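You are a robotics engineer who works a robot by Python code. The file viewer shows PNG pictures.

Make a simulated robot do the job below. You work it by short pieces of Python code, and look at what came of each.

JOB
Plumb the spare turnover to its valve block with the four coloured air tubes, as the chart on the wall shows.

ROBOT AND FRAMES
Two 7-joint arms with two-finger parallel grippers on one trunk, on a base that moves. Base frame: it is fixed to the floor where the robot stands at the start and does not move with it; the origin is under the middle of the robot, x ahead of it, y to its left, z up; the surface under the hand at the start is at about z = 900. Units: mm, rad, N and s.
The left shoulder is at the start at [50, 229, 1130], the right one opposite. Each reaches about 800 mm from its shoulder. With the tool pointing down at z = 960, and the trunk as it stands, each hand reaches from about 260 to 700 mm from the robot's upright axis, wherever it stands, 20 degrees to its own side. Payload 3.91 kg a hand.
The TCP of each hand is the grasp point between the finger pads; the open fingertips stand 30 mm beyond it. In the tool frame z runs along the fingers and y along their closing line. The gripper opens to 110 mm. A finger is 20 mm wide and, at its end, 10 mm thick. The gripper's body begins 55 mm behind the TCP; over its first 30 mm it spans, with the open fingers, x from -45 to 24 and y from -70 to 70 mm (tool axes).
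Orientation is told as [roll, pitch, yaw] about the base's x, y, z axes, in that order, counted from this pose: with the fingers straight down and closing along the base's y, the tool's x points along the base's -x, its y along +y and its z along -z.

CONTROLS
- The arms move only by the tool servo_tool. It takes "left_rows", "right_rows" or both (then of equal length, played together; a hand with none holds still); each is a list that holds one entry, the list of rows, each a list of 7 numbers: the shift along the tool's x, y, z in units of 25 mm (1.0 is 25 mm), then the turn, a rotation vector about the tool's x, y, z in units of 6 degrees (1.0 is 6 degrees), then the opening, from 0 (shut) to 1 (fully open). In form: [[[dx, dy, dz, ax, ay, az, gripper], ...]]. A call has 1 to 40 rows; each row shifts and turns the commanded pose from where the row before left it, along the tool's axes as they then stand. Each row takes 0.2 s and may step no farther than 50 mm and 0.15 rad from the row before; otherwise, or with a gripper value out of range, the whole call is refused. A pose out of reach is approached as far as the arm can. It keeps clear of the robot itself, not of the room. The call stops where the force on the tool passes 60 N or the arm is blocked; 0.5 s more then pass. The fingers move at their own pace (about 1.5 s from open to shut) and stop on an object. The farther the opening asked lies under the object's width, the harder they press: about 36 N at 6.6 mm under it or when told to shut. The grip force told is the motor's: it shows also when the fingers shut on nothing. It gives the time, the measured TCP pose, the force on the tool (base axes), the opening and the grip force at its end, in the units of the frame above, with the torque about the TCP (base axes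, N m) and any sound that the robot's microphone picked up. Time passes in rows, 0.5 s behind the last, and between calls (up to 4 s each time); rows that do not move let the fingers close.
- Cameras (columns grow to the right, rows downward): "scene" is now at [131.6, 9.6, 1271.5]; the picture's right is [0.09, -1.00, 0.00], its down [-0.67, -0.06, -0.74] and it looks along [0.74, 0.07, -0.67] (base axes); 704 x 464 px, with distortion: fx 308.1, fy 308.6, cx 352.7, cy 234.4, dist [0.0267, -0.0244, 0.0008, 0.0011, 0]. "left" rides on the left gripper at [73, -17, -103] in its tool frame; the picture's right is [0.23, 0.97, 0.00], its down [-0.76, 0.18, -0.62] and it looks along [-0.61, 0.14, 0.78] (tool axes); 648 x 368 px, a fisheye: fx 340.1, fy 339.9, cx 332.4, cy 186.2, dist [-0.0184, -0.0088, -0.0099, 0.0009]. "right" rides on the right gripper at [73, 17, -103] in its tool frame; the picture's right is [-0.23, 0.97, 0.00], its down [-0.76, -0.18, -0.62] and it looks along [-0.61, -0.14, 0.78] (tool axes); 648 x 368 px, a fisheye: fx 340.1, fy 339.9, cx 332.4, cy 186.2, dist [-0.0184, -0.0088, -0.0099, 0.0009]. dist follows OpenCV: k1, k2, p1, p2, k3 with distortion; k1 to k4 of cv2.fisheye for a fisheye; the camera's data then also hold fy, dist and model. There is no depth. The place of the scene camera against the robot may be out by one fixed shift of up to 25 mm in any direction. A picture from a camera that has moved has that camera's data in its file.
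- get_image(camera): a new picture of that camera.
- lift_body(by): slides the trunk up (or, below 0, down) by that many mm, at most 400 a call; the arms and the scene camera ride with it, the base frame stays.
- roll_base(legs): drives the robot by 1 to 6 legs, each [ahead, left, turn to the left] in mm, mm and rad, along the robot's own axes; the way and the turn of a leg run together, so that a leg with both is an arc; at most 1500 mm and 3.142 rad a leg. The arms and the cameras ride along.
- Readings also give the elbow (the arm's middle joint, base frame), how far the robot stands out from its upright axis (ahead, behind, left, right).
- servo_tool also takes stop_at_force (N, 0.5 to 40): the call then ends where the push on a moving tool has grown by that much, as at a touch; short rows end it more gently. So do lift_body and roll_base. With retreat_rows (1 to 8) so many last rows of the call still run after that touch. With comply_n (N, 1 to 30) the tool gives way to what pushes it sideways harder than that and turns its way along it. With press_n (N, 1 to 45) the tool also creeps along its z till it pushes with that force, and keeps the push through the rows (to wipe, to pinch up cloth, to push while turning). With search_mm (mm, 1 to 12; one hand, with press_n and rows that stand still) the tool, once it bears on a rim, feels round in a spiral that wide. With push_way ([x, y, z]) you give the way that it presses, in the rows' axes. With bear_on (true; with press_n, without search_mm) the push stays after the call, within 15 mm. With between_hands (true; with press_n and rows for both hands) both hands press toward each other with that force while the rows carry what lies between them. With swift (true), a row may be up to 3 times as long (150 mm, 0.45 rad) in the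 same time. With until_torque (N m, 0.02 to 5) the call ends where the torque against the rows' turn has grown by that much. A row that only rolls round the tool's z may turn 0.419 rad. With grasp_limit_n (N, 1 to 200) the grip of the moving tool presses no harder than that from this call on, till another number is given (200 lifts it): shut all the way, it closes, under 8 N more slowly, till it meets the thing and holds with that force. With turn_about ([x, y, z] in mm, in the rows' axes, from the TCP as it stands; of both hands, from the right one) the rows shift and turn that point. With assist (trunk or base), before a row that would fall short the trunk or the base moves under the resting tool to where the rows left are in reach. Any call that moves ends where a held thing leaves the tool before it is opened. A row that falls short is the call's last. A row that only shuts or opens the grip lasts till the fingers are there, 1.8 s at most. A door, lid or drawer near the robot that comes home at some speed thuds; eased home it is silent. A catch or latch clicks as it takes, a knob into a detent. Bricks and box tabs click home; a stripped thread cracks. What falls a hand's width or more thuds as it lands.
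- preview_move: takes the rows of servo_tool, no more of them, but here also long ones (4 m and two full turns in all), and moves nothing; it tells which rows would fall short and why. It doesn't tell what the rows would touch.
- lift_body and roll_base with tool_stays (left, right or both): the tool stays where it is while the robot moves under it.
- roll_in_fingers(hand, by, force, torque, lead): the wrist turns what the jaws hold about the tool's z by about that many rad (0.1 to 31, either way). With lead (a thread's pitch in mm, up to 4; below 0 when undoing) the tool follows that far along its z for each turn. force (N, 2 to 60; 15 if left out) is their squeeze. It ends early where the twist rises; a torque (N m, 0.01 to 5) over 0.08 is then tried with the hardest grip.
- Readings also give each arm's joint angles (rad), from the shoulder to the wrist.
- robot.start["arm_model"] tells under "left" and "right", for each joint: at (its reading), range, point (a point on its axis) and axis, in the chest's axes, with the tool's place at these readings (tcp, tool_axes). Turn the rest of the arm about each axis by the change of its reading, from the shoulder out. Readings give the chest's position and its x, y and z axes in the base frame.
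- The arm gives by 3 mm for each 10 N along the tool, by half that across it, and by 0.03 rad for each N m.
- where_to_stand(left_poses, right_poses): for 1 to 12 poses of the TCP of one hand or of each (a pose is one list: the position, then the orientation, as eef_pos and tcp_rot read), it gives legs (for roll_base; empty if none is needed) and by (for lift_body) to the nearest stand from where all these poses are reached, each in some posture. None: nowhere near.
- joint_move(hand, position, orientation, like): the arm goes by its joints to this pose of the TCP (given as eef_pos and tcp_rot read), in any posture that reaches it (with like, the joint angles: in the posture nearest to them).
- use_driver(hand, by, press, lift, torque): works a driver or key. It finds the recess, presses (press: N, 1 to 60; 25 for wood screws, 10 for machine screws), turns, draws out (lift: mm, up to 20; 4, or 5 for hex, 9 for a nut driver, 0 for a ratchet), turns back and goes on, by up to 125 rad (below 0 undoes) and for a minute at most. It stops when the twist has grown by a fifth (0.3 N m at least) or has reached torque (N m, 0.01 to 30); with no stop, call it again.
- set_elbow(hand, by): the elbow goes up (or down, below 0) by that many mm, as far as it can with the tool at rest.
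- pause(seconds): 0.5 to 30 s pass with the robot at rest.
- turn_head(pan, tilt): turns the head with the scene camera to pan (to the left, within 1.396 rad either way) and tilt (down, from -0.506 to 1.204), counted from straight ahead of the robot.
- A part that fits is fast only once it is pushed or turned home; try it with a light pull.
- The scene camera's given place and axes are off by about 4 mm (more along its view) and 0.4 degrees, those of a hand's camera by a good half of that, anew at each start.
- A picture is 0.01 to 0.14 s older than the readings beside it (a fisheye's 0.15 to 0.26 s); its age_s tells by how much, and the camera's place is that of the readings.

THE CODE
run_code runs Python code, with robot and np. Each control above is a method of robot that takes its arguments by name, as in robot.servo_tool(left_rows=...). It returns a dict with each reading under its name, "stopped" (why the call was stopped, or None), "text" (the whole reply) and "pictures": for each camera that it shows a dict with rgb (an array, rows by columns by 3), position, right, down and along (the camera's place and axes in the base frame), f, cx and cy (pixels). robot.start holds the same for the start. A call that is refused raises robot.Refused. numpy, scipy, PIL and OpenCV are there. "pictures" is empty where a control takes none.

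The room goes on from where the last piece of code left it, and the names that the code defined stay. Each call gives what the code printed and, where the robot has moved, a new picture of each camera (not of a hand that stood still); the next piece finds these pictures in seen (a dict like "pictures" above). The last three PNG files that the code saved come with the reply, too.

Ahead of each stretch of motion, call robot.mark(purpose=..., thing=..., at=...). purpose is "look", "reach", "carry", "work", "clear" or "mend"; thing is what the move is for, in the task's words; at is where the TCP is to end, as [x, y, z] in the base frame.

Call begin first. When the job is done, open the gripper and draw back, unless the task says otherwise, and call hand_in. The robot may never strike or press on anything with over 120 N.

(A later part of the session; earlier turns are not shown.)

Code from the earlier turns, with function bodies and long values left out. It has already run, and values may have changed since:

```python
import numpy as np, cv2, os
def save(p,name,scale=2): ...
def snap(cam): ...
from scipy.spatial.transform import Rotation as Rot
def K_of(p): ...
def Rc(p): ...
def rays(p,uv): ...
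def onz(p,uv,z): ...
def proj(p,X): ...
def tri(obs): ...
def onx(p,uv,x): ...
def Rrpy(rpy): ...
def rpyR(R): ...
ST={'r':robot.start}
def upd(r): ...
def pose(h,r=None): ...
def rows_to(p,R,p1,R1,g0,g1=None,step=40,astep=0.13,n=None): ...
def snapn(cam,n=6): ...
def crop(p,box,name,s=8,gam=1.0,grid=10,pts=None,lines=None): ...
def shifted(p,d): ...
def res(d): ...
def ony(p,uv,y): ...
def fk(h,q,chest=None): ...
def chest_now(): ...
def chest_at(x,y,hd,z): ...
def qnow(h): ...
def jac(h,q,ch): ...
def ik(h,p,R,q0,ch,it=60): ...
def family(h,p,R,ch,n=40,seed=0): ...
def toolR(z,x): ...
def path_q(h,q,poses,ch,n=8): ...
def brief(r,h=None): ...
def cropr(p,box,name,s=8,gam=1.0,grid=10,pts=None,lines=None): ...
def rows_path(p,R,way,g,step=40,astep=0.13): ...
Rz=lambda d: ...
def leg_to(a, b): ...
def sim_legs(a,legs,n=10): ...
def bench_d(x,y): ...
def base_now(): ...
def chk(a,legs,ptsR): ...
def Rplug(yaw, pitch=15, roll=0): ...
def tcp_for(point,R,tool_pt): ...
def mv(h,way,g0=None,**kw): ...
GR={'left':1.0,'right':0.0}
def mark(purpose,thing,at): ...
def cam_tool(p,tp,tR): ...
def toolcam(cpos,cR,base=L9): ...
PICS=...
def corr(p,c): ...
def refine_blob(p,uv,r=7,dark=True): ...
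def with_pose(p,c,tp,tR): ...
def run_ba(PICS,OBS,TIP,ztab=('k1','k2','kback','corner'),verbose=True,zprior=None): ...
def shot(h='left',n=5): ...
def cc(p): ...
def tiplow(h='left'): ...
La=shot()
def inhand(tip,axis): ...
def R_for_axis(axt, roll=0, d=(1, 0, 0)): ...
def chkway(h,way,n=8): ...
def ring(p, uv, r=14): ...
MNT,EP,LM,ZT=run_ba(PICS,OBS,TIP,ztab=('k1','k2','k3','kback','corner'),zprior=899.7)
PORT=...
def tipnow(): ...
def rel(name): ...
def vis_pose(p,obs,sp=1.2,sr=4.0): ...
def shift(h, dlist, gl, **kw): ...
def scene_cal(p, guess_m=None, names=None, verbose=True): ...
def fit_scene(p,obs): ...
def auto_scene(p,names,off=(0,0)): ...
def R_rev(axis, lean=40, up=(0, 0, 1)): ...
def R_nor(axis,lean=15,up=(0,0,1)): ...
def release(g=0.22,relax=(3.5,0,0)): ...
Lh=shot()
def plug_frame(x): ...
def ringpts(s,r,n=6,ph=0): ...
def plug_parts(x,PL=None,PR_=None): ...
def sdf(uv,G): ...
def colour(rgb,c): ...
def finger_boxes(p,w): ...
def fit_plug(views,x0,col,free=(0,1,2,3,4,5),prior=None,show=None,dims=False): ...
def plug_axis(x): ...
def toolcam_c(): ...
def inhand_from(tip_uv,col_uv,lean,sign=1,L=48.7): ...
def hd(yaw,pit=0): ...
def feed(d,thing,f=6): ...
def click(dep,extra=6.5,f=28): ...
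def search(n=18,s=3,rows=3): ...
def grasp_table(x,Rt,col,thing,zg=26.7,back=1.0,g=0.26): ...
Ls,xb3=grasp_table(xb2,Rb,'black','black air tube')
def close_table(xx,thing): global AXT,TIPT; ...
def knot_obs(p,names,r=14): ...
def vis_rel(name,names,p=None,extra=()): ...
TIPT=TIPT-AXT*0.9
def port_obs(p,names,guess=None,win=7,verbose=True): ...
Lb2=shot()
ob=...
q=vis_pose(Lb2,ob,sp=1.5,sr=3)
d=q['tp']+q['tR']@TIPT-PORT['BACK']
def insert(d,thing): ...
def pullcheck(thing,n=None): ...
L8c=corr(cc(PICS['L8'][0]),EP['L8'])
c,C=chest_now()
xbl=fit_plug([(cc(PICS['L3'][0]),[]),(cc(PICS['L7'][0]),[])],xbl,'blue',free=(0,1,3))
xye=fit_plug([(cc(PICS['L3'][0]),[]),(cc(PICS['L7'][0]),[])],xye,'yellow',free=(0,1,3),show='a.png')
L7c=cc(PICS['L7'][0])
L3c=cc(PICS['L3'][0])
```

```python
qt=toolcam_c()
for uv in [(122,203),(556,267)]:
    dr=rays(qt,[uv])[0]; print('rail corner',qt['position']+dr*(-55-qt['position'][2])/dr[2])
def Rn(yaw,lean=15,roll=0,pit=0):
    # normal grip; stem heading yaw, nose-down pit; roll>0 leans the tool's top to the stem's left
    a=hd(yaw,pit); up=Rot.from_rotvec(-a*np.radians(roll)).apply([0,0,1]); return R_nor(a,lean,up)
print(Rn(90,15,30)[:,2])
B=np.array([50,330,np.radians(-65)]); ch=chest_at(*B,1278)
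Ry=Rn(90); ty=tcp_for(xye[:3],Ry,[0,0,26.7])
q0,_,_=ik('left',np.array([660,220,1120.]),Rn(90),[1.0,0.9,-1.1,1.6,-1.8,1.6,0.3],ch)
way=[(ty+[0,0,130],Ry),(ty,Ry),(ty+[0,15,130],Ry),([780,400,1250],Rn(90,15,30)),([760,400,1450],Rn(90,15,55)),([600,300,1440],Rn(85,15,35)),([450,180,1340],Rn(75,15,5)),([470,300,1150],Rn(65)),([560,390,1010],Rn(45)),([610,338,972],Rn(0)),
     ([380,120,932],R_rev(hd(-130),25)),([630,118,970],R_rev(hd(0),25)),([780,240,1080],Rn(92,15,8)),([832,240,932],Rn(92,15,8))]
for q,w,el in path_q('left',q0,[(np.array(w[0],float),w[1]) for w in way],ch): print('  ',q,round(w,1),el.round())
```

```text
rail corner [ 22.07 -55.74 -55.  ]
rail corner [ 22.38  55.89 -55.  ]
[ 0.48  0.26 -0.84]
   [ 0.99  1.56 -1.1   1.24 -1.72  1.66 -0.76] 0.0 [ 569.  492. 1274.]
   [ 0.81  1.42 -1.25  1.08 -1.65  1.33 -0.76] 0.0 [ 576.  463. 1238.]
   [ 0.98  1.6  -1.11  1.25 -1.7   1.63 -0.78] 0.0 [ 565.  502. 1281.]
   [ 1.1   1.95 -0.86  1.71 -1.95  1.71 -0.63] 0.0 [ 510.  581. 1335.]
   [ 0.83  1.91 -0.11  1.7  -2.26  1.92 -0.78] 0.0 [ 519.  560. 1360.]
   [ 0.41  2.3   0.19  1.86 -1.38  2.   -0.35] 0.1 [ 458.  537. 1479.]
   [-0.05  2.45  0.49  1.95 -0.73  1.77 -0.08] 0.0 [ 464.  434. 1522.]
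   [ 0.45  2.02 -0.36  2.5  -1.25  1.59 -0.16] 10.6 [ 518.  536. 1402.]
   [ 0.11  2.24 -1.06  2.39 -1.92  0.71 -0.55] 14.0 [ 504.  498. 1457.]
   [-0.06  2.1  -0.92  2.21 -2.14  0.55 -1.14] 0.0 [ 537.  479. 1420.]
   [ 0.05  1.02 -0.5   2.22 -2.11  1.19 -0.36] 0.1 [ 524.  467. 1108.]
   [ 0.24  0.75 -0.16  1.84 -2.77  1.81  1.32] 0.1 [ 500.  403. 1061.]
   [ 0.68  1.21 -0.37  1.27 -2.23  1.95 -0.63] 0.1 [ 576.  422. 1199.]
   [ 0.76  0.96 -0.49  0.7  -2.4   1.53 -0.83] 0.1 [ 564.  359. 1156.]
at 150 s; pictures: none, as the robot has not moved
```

```python
def simway(q0,way,ch,n=10):
    t,R,_,_=fk('left',q0,ch); q=q0.copy()
    for w in way:
        (q,e,el),=path_q('left',q,[(np.array(w[0],float),w[1])],ch,n); wr=fk('left',q,ch)[2][5]
        print('  ',np.round(w[0]),q,round(e,1),'el',el.round(),'wr',wr.round())
    return q
for B in ([68,270,np.radians(-51.3)],[75,230,np.radians(-45)]):
    ch=chest_at(*B,1278); print(B)
    q0,_,_=ik('left',np.array([690,90,1120.]),Rn(130),[0.95,0.9,-1.0,1.6,-2.0,1.6,0.8],ch)
    way=[(ty+[0,0,130],Ry),(ty,Ry),(ty+[0,15,130],Ry),([790,390,1250],Rn(70,15,20,-15)),([780,380,1430],Rn(30,15,10,-45)),([640,260,1440],Rn(15,15,5,-45)),([520,130,1330],Rn(20,15,10,-30)),([540,260,1170],Rn(45,15,0,-10)),([590,390,1020],Rn(45)),([610,338,972],Rn(0)),
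     ([380,120,932],R_rev(hd(-130),25)),([630,118,970],R_rev(hd(0),25)),([780,240,1080],Rn(92,15,8)),([832,240,932],Rn(92,15,8))]
    simway(q0,way,ch)
```

```text
[68, 270, np.float64(-0.895353906273091)]
   [ 790.  340. 1062.] [ 1.29  1.33 -1.31  1.24 -1.81  1.72 -0.79] 0.0 el [ 565.  490. 1257.] wr [ 790.  291. 1245.]
   [790. 340. 932.] [ 1.06  1.22 -1.4   1.08 -1.77  1.4  -0.78] 0.0 el [ 569.  466. 1220.] wr [ 790.  291. 1115.]
   [ 790.  355. 1062.] [ 1.28  1.37 -1.31  1.25 -1.81  1.71 -0.81] 0.0 el [ 561.  500. 1260.] wr [ 790.  306. 1245.]
   [ 790  390 1250] [ 1.55  1.55 -1.14  1.65 -2.21  1.93 -1.17] 0.0 el [ 536.  547. 1286.] wr [ 700.  325. 1404.]
   [ 780  380 1430] [ 2.14  1.44 -1.35  1.73 -2.53  1.95 -2.1 ] 0.2 el [ 546.  528. 1314.] wr [ 623.  326. 1523.]
   [ 640  260 1440] [ 2.96  1.09 -2.26  2.02 -1.95  2.   -1.62] 8.1 el [ 513.  510. 1429.] wr [ 481.  230. 1534.]
   [ 520  130 1330] [ 2.63  0.7  -2.1   2.11 -1.47  1.87 -0.84] 0.0 el [ 505.  388. 1490.] wr [ 384.  114. 1462.]
   [ 540  260 1170] [ 2.55  1.24 -2.38  2.34 -1.49  1.86 -0.52] 0.0 el [ 551.  495. 1365.] wr [ 483.  203. 1342.]
   [ 590  390 1020] [ 2.35  2.15 -2.37  2.29 -2.19  1.84 -1.24] 0.0 el [ 423.  621. 1157.] wr [ 555.  355. 1204.]
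   [610 338 972] [ 2.29  2.01 -2.55  2.21 -2.24  1.42 -1.86] 0.0 el [ 450.  616. 1185.] wr [ 561.  338. 1156.]
   [380 120 932] [ 1.58  0.96 -2.29  2.24 -2.09  0.59  0.06] 0.1 el [ 588.  380. 1267.] wr [ 432.  181. 1104.]
   [630 118 970] [ 1.44  1.02 -1.85  1.86 -2.2   1.34  1.9 ] 0.0 el [ 586.  397. 1249.] wr [ 550.  118. 1142.]
   [ 780  240 1080] [ 1.74  1.14 -1.87  1.28 -1.71  1.61 -0.49] 0.0 el [ 582.  433. 1296.] wr [ 756.  190. 1262.]
   [832 240 932] [ 1.36  0.88 -1.89  0.72 -1.59  1.25 -0.71] 0.0 el [ 584.  354. 1228.] wr [ 808.  190. 1114.]
[75, 230, np.float64(-0.7853981633974483)]
   [ 790.  340. 1062.] [ 1.32  1.25 -1.33  1.22 -1.84  1.72 -0.84] 0.0 el [ 556.  480. 1254.] wr [ 790.  291. 1245.]
   [790. 340. 932.] [ 1.1   1.14 -1.41  1.06 -1.81  1.41 -0.83] 0.0 el [ 559.  457. 1214.] wr [ 790.  291. 1115.]
   [ 790.  355. 1062.] [ 1.32  1.28 -1.33  1.23 -1.83  1.71 -0.86] 0.0 el [ 552.  490. 1256.] wr [ 790.  306. 1245.]
   [ 790  390 1250] [ 1.61  1.47 -1.21  1.63 -2.21  1.89 -1.21] 0.0 el [ 524.  539. 1287.] wr [ 700.  325. 1404.]
   [ 780  380 1430] [ 1.9   1.38 -1.1   1.72 -2.52  1.91 -2.13] 0.0 el [ 534.  520. 1311.] wr [ 623.  326. 1523.]
   [ 640  260 1440] [ 2.84  1.12 -2.09  2.05 -1.95  2.   -1.67] 0.1 el [ 502.  510. 1420.] wr [ 477.  233. 1534.]
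   [ 520  130 1330] [ 2.57  0.7  -1.98  2.16 -1.49  1.88 -0.86] 0.0 el [ 503.  390. 1483.] wr [ 384.  114. 1462.]
   [ 540  260 1170] [ 2.44  1.23 -2.26  2.36 -1.51  1.86 -0.57] 0.0 el [ 536.  499. 1361.] wr [ 483.  203. 1342.]
   [ 590  390 1020] [ 2.27  2.03 -2.37  2.27 -2.14  1.74 -1.25] 0.0 el [ 411.  618. 1185.] wr [ 555.  355. 1204.]
   [610 338 972] [ 2.22  1.88 -2.55  2.19 -2.19  1.32 -1.87] 0.0 el [ 443.  608. 1214.] wr [ 561.  338. 1156.]
   [380 120 932] [ 1.56  0.94 -2.28  2.27 -2.08  0.61 -0.01] 0.0 el [ 581.  389. 1262.] wr [ 432.  181. 1104.]
   [630 118 970] [ 1.4   0.98 -1.81  1.89 -2.23  1.35  1.86] 0.0 el [ 578.  400. 1242.] wr [ 550.  118. 1142.]
   [ 780  240 1080] [ 1.71  1.07 -1.85  1.29 -1.72  1.6  -0.52] 0.0 el [ 574.  427. 1296.] wr [ 756.  190. 1262.]
   [832 240 932] [ 1.36  0.81 -1.86  0.72 -1.63  1.26 -0.74] 0.0 el [ 578.  348. 1225.] wr [ 808.  190. 1114.]
at 150 s; pictures: none, as the robot has not moved
```

```python
p,R=pose('left')
mark('clear','black air tube at the BACK port',[620,300,1110])
rows=release(0.24,(4.5,0,0))+rows_path(p,R,[(p+[-16,0,42],R,0.26,22),([620,310,1110],Rn(125),0.28,35)],0.24)
print(robot.preview_move(left_rows=[rows])['text'])
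r=upd(robot.servo_tool(left_rows=[rows])); GR['left']=0.28; brief(r,'left')
S17=snapn('scene',4); crop(S17,(200,150,440,300),'b.png',6,0.7)
a=base_now(); B=np.array([66,255,np.radians(-49)]); legs=[leg_to(a,B)]; print(legs)
mark('reach','yellow air tube',[790,340,1062])
r=upd(robot.roll_base(legs=legs)); brief(r)
r=upd(robot.turn_head(pan=0.8,tilt=0.85))
```

```text
every row is in reach
left pos [620.4, 309.1, 1107.7] rot [0.009, -0.274, 2.175] F [-1.1, 0.9, -0.1] T [0.0, 0.0, -0.01] w 30.4 gf 0.0
   q [1.328, 1.04, -1.162, 1.356, -1.665, 2.0, 0.229] elbow [516.6, 533.3, 1245.7]
t 154.0 stopped None | left joints allow a turn about the tool's z of: [3.142, -2.618] | robot x, y, heading: [-1.9, 400.4, -0.896] | stands out: [588.0, 295.0, 551.0, 523.0] | chest position: [1.2, 400.4, 1279.7]
[[155.16012280501155, -40.9936197670134, 0.04078866652277857]]
left pos [691.8, 186.5, 1109.0] rot [0.007, -0.274, 2.216] F [-0.6, 0.4, 0.2] T [0.01, 0.0, -0.01] w 30.4 gf 0.1
   q [1.326, 1.04, -1.161, 1.358, -1.665, 2.0, 0.23] elbow [578.4, 406.4, 1245.2]
right pos [108.0, -356.2, 1114.5] rot [-1.028, -0.949, -0.561] F [-0.6, -0.2, -2.3] T [0.51, 0.11, 0.02] w 2.8 gf 36.5
   q [2.004, 0.831, -2.503, 2.135, -2.693, 1.71, -1.358] elbow [-103.4, -235.9, 1357.6]
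t 155.7 stopped None | robot x, y, heading: [69.6, 253.8, -0.857] | stands out: [588.0, 295.0, 551.0, 523.0] | chest position: [69.1, 251.8, 1279.5]
at 157 s; pictures: scene, right, left, b.png
```

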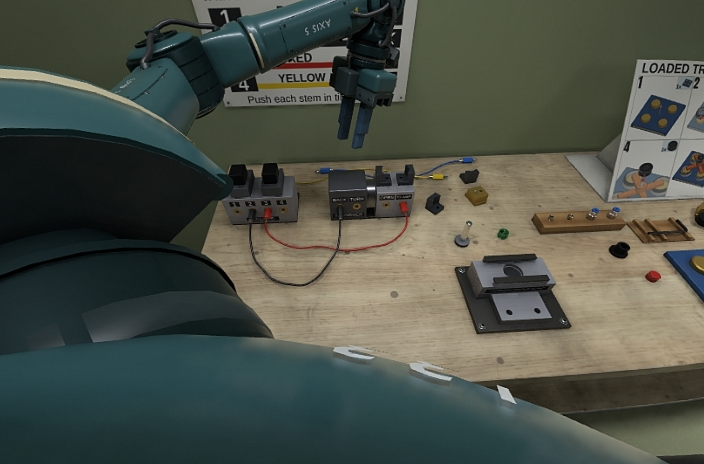

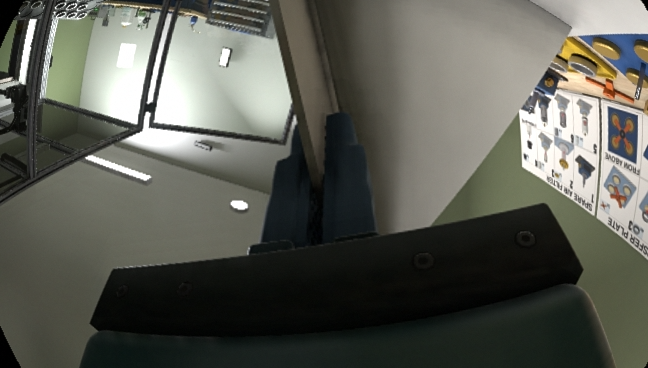

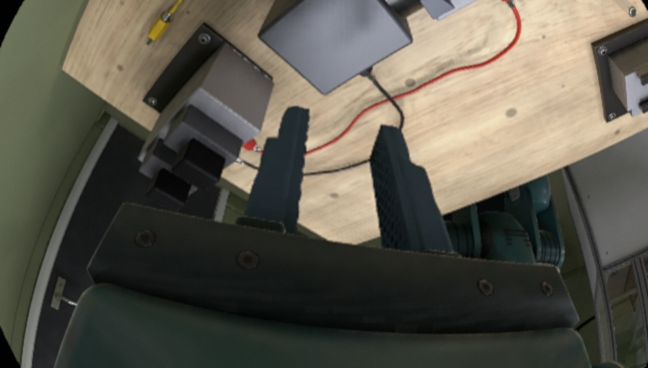

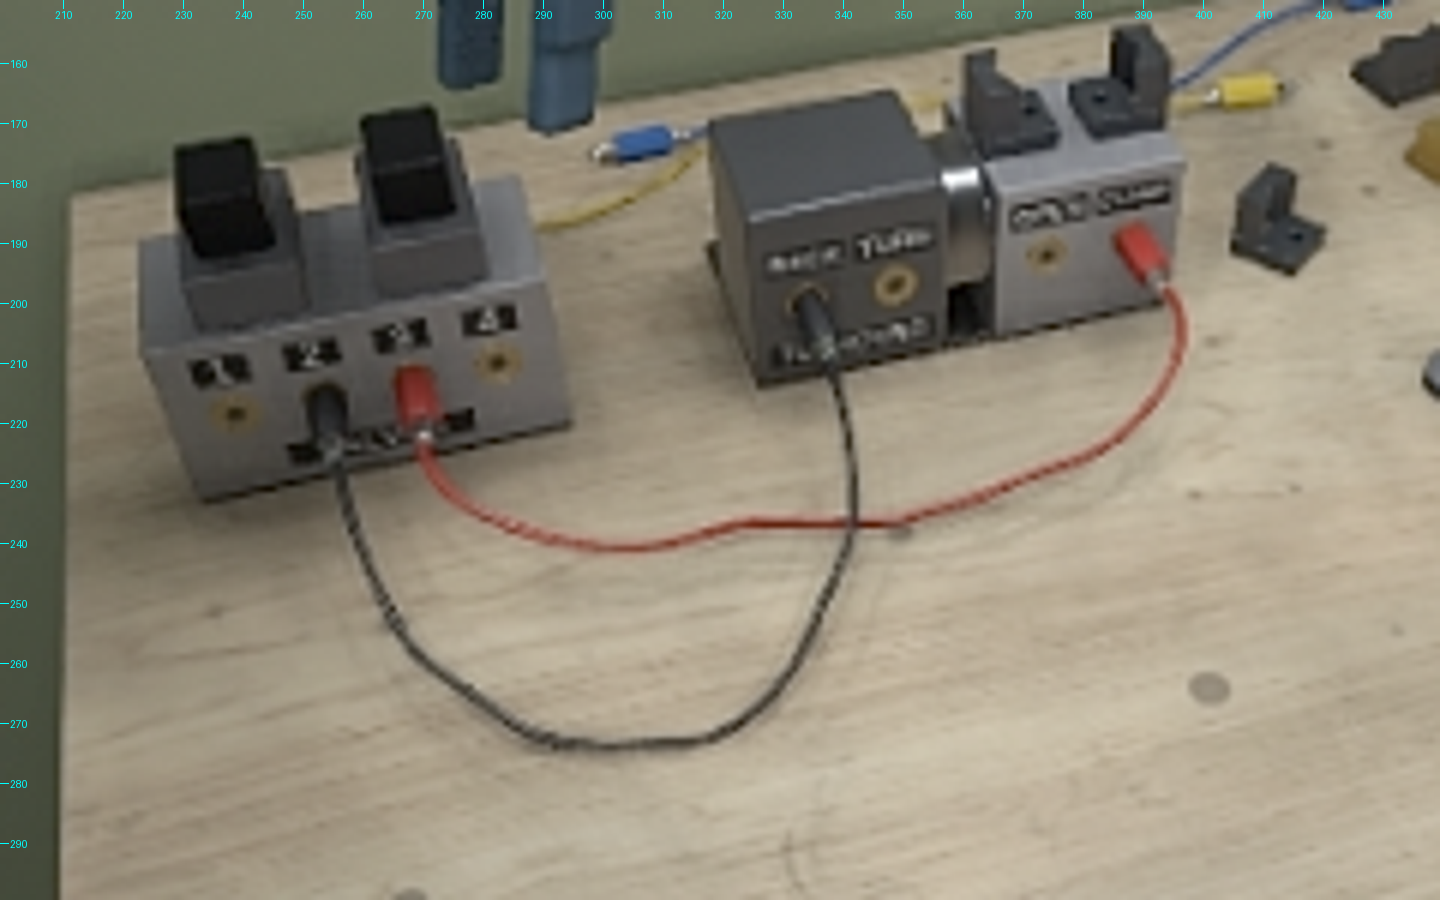

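```python
mark('reach','yellow air tube',[790,340,932])
mv('left',[([770,180,1075],Rn(100,10),0.28,35),([793,190,1020],Rn(90,10),0.28,25)])
Ld2=shot(); save(Ld2,'a.png',2.4)
```

```text
left pos [792.6, 190.7, 1020.3] rot [-0.005, -0.175, 1.574] F [0.2, 0.4, 0.1] T [-0.01, -0.01, -0.02] w 30.4 gf 0.0
   q [1.297, 0.918, -1.312, 0.934, -1.843, 1.632, -0.714] elbow [582.4, 368.7, 1232.3]
t 158.7 stopped None | left joints allow a turn about the tool's z of: [2.269, -3.665] | robot x, y, heading: [69.8, 253.3, -0.857] | stands out: [629.0, 295.0, 557.0, 522.0] | chest position: [69.8, 253.3, 1280.2]
at 159 s; pictures: scene, left, a.png
```

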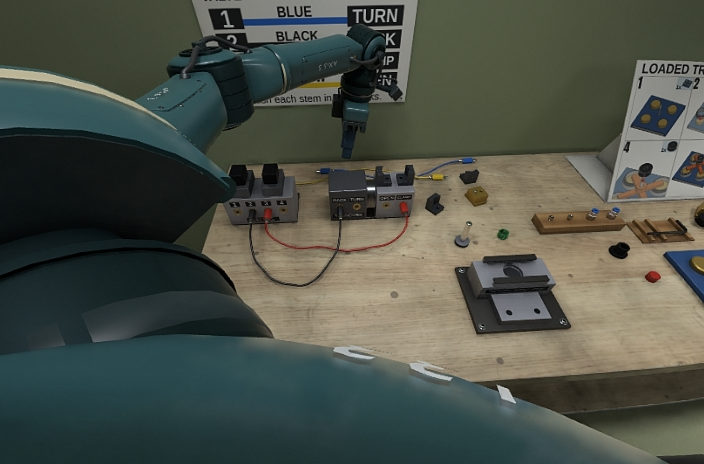

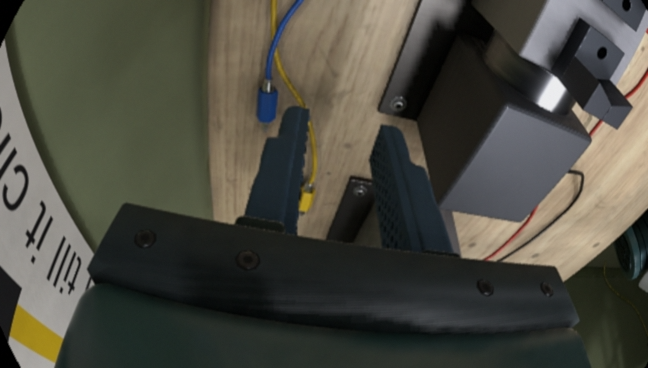

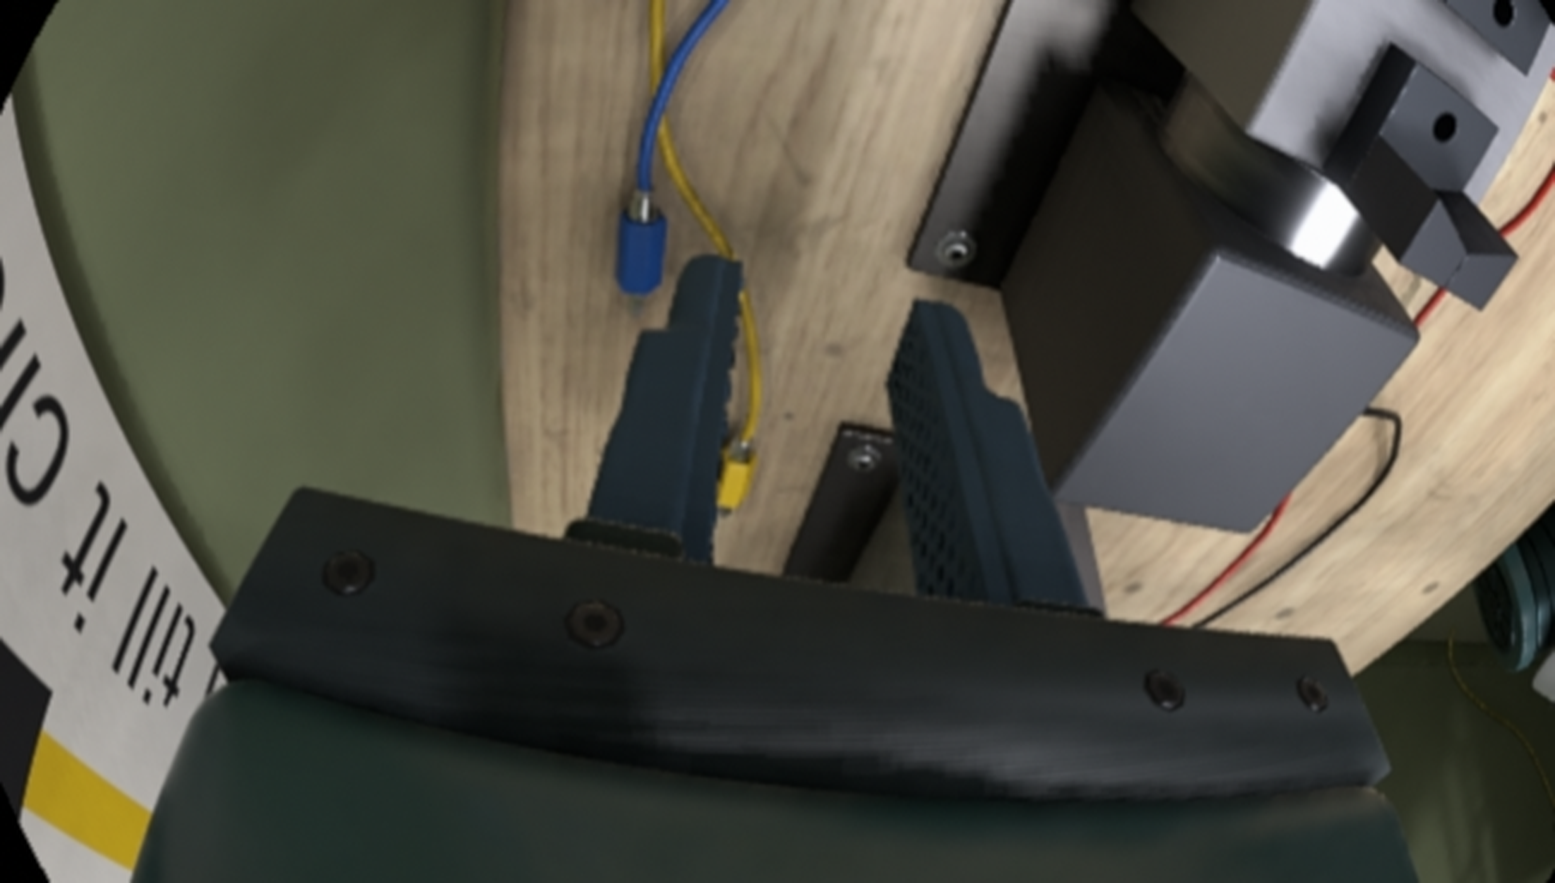

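```python
q=cc(Ld2); print('wall line',onz(q,[(209,5),(208.5,100),(212,200)],899.6))
xbl=fit_plug([(q,finger_boxes(Ld2,30))],xbl,'blue',free=(0,1,3))
Ry=Rn(90,15,0); ty=tcp_for(xye[:3]-[0,1,0],Ry,[0,0,26.7])
mv('left',[([793,290,1000],Rn(90,14),0.26,35),(ty+[1,-5,30],Ry,0.24,20)])
Le2=shot(); xye2=fit_plug([(cc(Le2),finger_boxes(Le2,27))],xye,'yellow',free=(0,1,3),show='a.png')
```

```text
wall line [[886.5  180.29 899.6 ]
 [884.75 259.2  899.6 ]
 [885.74 386.26 899.6 ]]
plug [837.38 249.23 905.9 ] yaw,pitch,roll [92.2  0.   0. ] cost 11.8 
left pos [792.6, 332.8, 959.8] rot [-0.001, -0.261, 1.571] F [0.5, 0.6, 0.2] T [0.01, 0.02, -0.02] w 26.5 gf 0.2
   q [1.094, 1.204, -1.347, 1.098, -1.812, 1.477, -0.799] elbow [565.1, 464.2, 1227.1]
t 160.5 stopped None | left joints allow a turn about the tool's z of: [2.094, -3.84] | robot x, y, heading: [69.8, 253.3, -0.857] | stands out: [527.0, 295.0, 646.0, 522.0] | chest position: [69.7, 253.1, 1280.2]
plug [791.81 347.68 905.9 ] yaw,pitch,roll [89.6  0.   0. ] cost 112.6
at 161 s; pictures: scene, left, a.png
```

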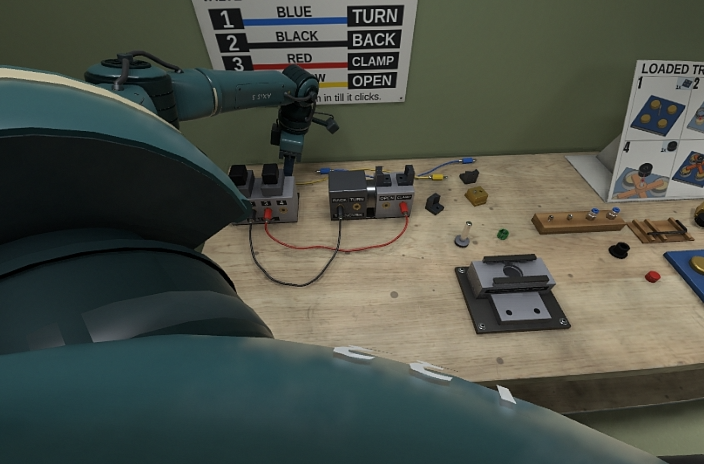

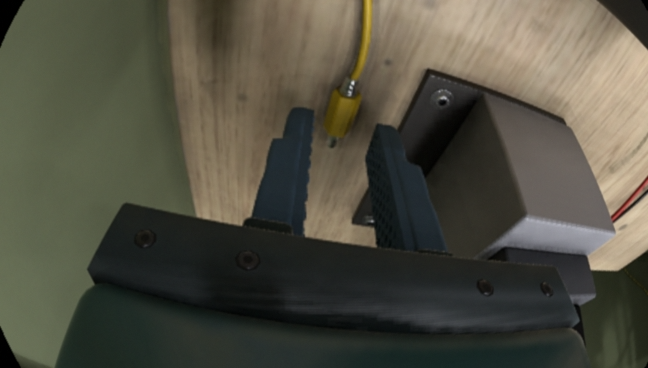

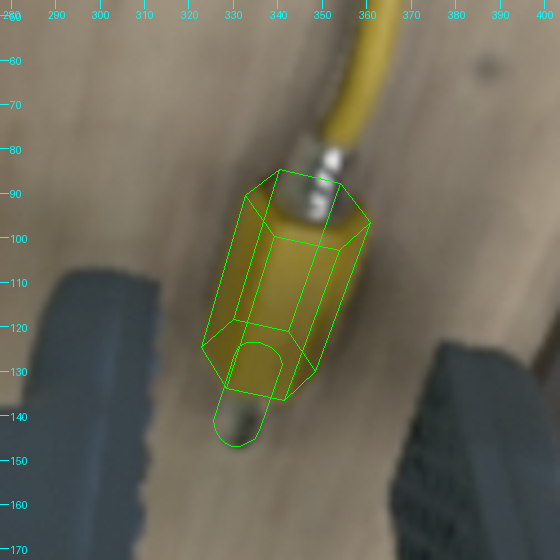

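```python
Ry=R_nor(plug_axis(xye2),15)
Lf2,xye3=grasp_table(xye2,Ry,'yellow','yellow air tube',back=1.5,g=0.24)
p,R=pose('left'); c=R.T@(xye3[:3]-p)
if tiplow()<902 and abs(c[0]+1.5)<2.0 and abs(c[1])<4:
    close_table(xye3,'yellow air tube')
    Lg2=shot(); crop(Lg2,(290,80,400,200),'b.png',7,0.6,pts=proj(toolcam_c(),[TIPT]))
```

```text
left pos [790.3, 340.3, 935.2] rot [0.01, -0.262, 1.56] F [-0.9, 0.4, 0.2] T [-0.02, -0.04, -0.03] w 26.5 gf 0.0
   q [1.049, 1.187, -1.356, 1.056, -1.799, 1.421, -0.824] elbow [563.9, 457.0, 1217.9]
t 161.8 stopped None | left joints allow a turn about the tool's z of: [2.094, -3.84] | robot x, y, heading: [69.8, 253.3, -0.857] | stands out: [521.0, 295.0, 650.0, 522.0] | chest position: [69.8, 253.2, 1280.2]
left pos [791.2, 338.9, 932.4] rot [0.001, -0.265, 1.565] F [-0.5, 0.9, 2.2] T [0.03, 0.05, -0.03] w 26.5 gf 0.0
   q [1.04, 1.18, -1.358, 1.049, -1.806, 1.405, -0.819] elbow [566.3, 457.5, 1213.0]
t 163.4 stopped None | left joints allow a turn about the tool's z of: [2.094, -3.84] | robot x, y, heading: [69.8, 253.3, -0.855] | stands out: [522.0, 295.0, 650.0, 522.0] | chest position: [69.7, 253.2, 1280.2]
tip z 900.8
plug [789.92 348.4  905.9 ] yaw,pitch,roll [90.2  0.   0. ] cost 235.9 
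centre in tool [-2.22  1.3  28.06] axis [-0.96  0.01  0.26]
left pos [788.8, 338.1, 930.8] rot [-0.009, -0.261, 1.564] F [-1.3, 1.1, 2.4] T [-0.01, 0.07, 0.03] w 13.3 gf 35.8
   q [1.037, 1.187, -1.358, 1.068, -1.81, 1.4, -0.805] elbow [563.4, 463.5, 1213.6]
t 164.3 stopped None | left joints allow a turn about the tool's z of: [2.094, -3.84] | robot x, y, heading: [69.8, 253.3, -0.857] | stands out: [521.0, 295.0, 648.0, 523.0] | chest position: [69.3, 253.1, 1280.2]
TIPT [-27.31   0.    35.07] [-0.97  0.    0.26]
at 164 s; pictures: scene, left, a.png, b.png
```

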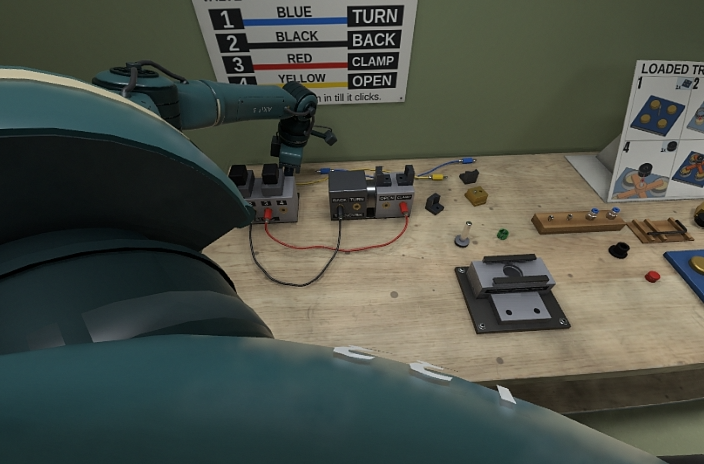

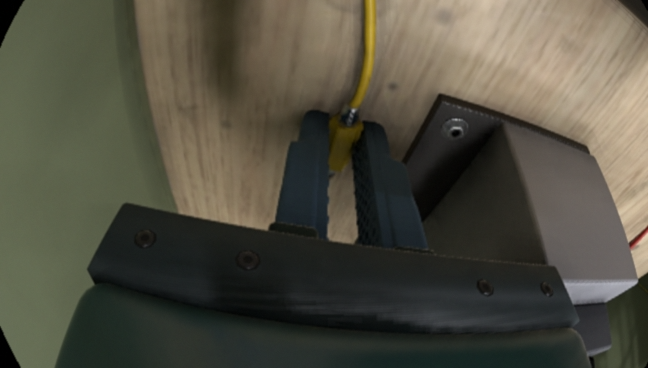

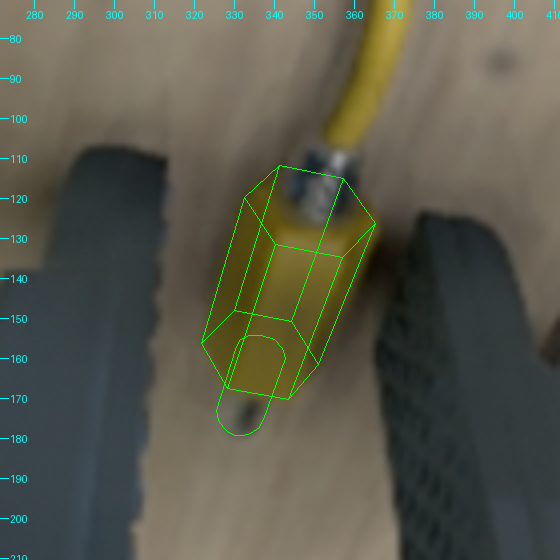

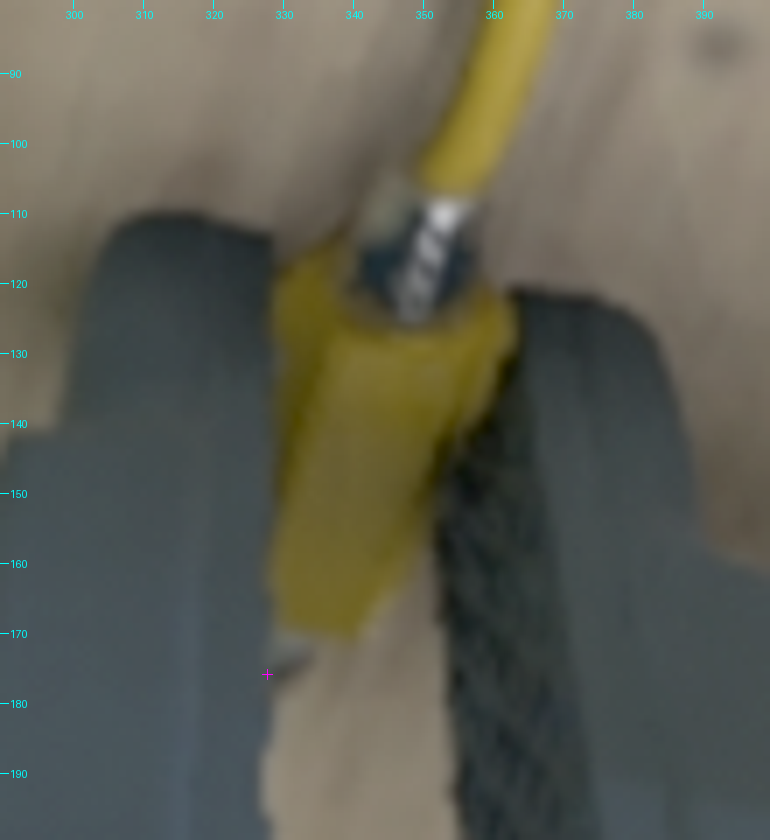

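```python
TIPT=np.array([-27.2,0,33.5])
p,R=pose('left')
way=[(p+[2,8,40],Rn(90),0,20),([790,365,1100],Rn(88,15,5,-5),0,30),([785,390,1250],Rn(70,15,20,-15),0,30)]
chkway('left',way)
mark('carry','yellow air tube',[780,380,1430])
mv('left',way)
S18=snapn('scene',3); crop(S18,(200,0,520,240),'b.png',4.5,0.7,grid=20)
```

```text
[ 1.1   1.25 -1.34  1.14 -1.81  1.49 -0.81] 0.0 [ 561.  475. 1232.]
   [ 1.31  1.38 -1.26  1.35 -1.94  1.79 -0.82] 0.0 [ 552.  505. 1267.]
   [ 1.53  1.53 -1.13  1.67 -2.2   1.92 -1.17] 0.0 [ 528.  546. 1288.]
left pos [784.9, 388.8, 1249.4] rot [-0.386, -0.5, 1.325] F [-0.1, -0.1, -0.5] T [-0.01, 0.03, 0.0] w 13.3 gf 35.8
   q [1.475, 1.531, -1.077, 1.66, -2.204, 1.913, -1.176] elbow [525.4, 545.6, 1287.0]
t 167.6 stopped None | left joints allow a turn about the tool's z of: [1.745, -4.189] | robot x, y, heading: [69.8, 253.3, -0.857] | stands out: [515.0, 295.0, 661.0, 522.0] | chest position: [69.8, 253.1, 1280.1]
at 168 s; pictures: scene, left, b.png
```

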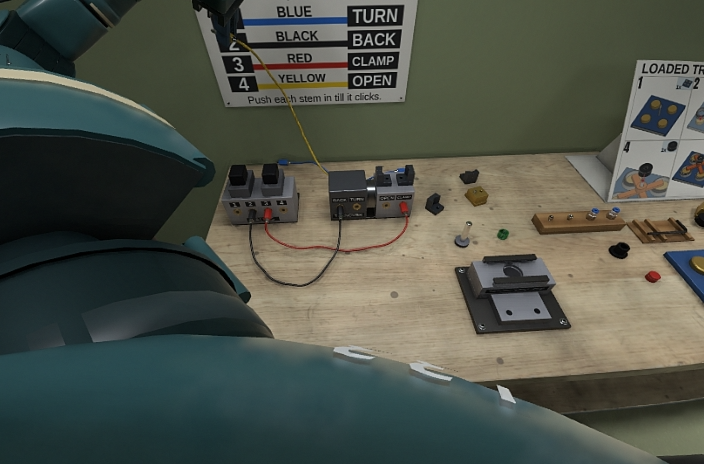

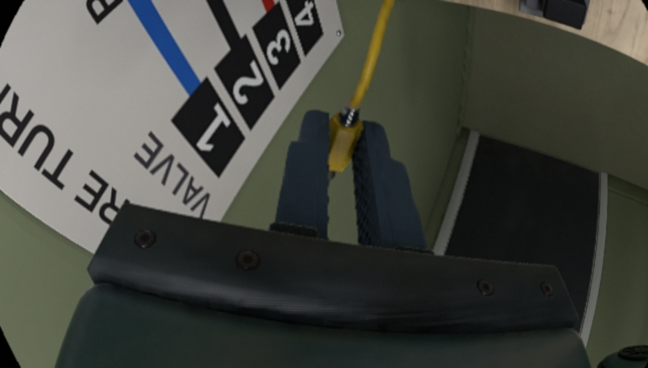

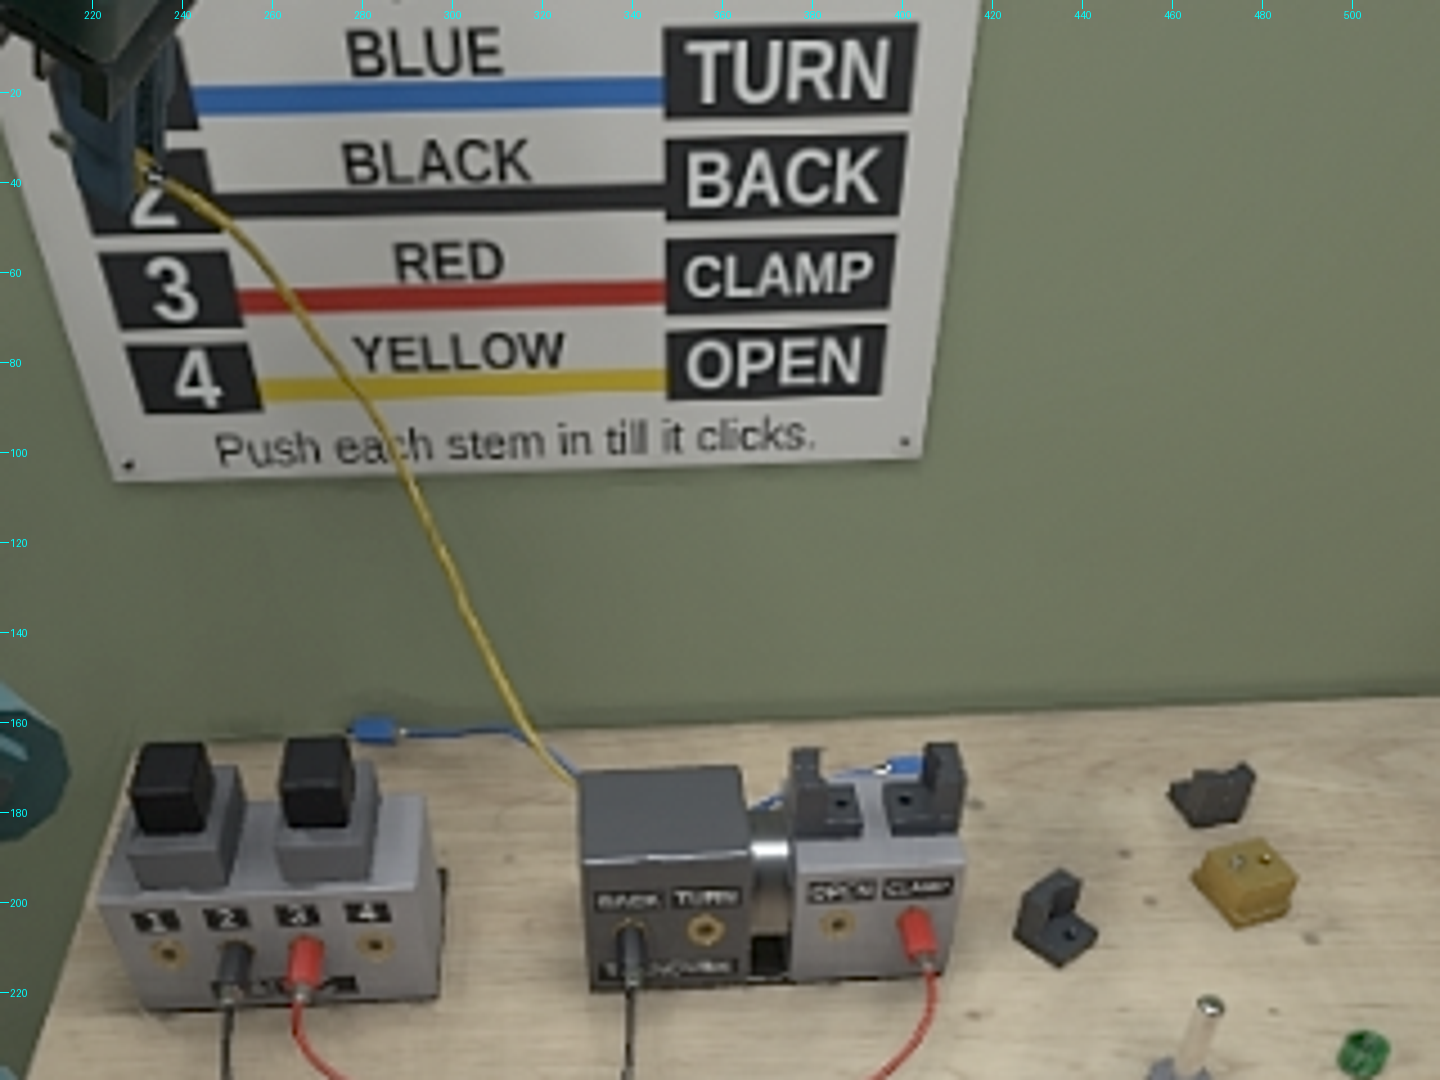

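```python
way=[([775,350,1345],Rn(50,15,15,-30),0,20)]
chkway('left',way)
mv('left',way)
S19=snapn('scene',4); crop(S19,(200,40,460,240),'b.png',5.5,0.7,grid=20)
```

```text
[ 2.37  1.38 -1.85  1.69 -2.27  2.   -1.53] 0.2 [ 540.  519. 1332.]
left pos [778.9, 351.7, 1344.4] rot [-0.312, -0.784, 0.966] F [-0.1, -0.6, -0.5] T [-0.02, 0.0, 0.02] w 13.3 gf 35.4
   q [2.131, 1.388, -1.587, 1.679, -2.339, 2.019, -1.581] elbow [543.5, 512.4, 1321.1]
t 169.4 stopped None | left joints allow a turn about the tool's z of: [1.396, -4.538] | robot x, y, heading: [69.8, 253.3, -0.855] | stands out: [515.0, 295.0, 630.0, 522.0] | chest position: [69.9, 253.1, 1280.1]
at 170 s; pictures: scene, left, b.png
```

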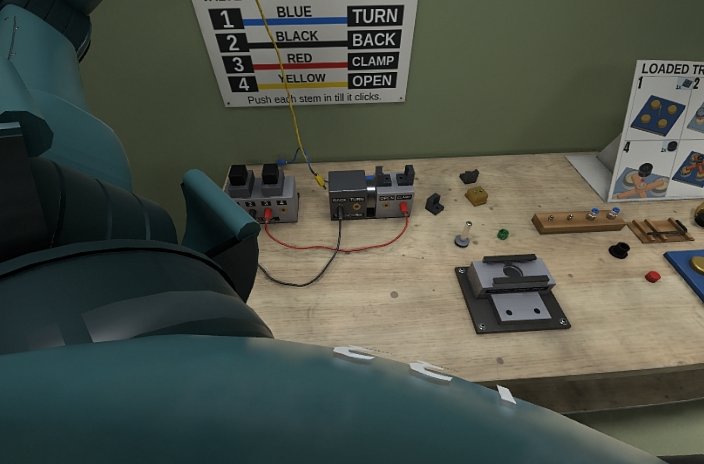

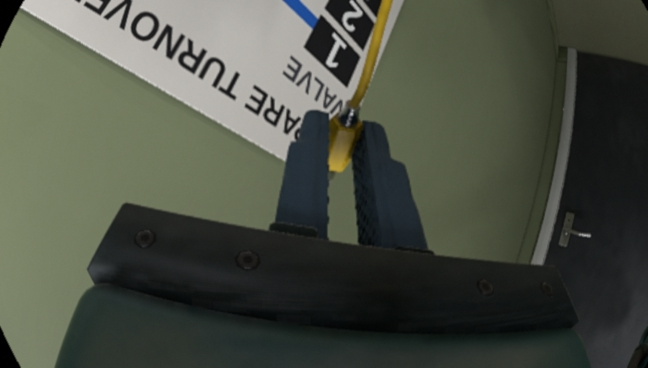

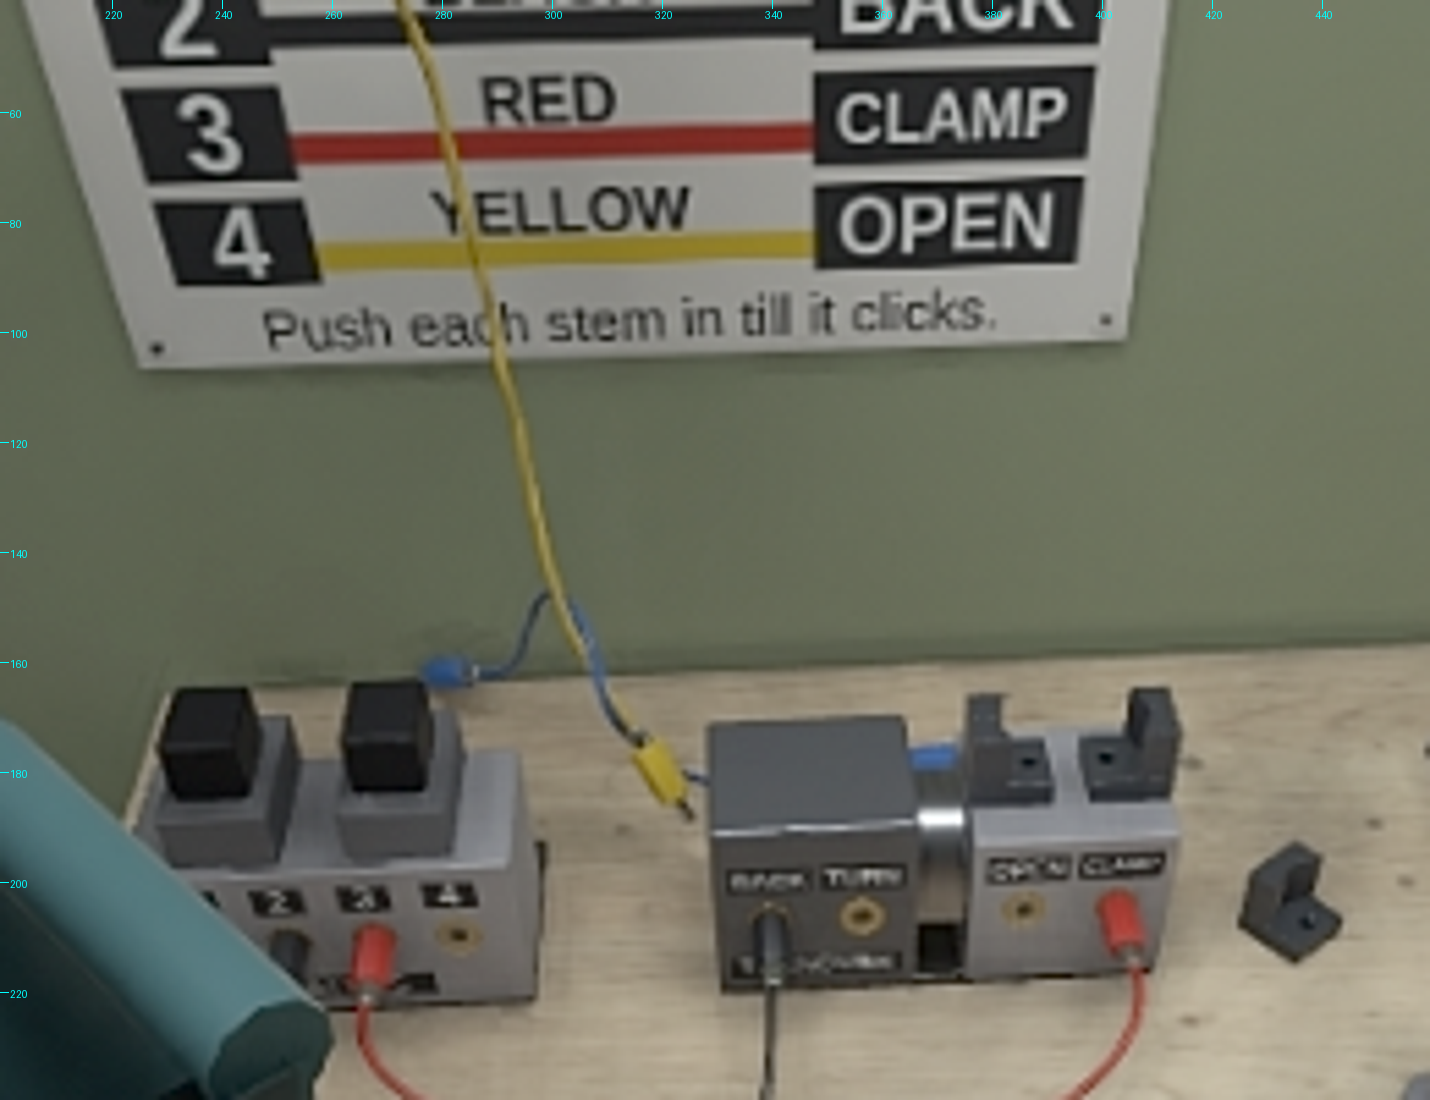

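```python
way=[([765,335,1425],Rn(32,15,10,-45),0,14)]
chkway('left',way)
mv('left',way)
S20=snapn('scene',4); crop(S20,(200,40,460,240),'b.png',5.5,0.7,grid=20)
```

```text
[ 2.42  1.33 -1.76  1.76 -2.43  1.96 -1.9 ] 0.1 [ 541.  513. 1347.]
left pos [762.6, 334.8, 1425.0] rot [-0.256, -1.04, 0.656] F [-0.4, -0.4, -0.3] T [-0.03, -0.03, -0.03] w 13.3 gf 35.9
   q [2.337, 1.337, -1.651, 1.752, -2.447, 1.977, -1.92] elbow [543.5, 510.1, 1340.6]
t 171.5 stopped None | left joints allow a turn about the tool's z of: [1.047, -4.887] | robot x, y, heading: [69.8, 253.3, -0.857] | stands out: [515.0, 295.0, 612.0, 523.0] | chest position: [69.2, 251.0, 1277.8]
at 172 s; pictures: scene, left, b.png
```

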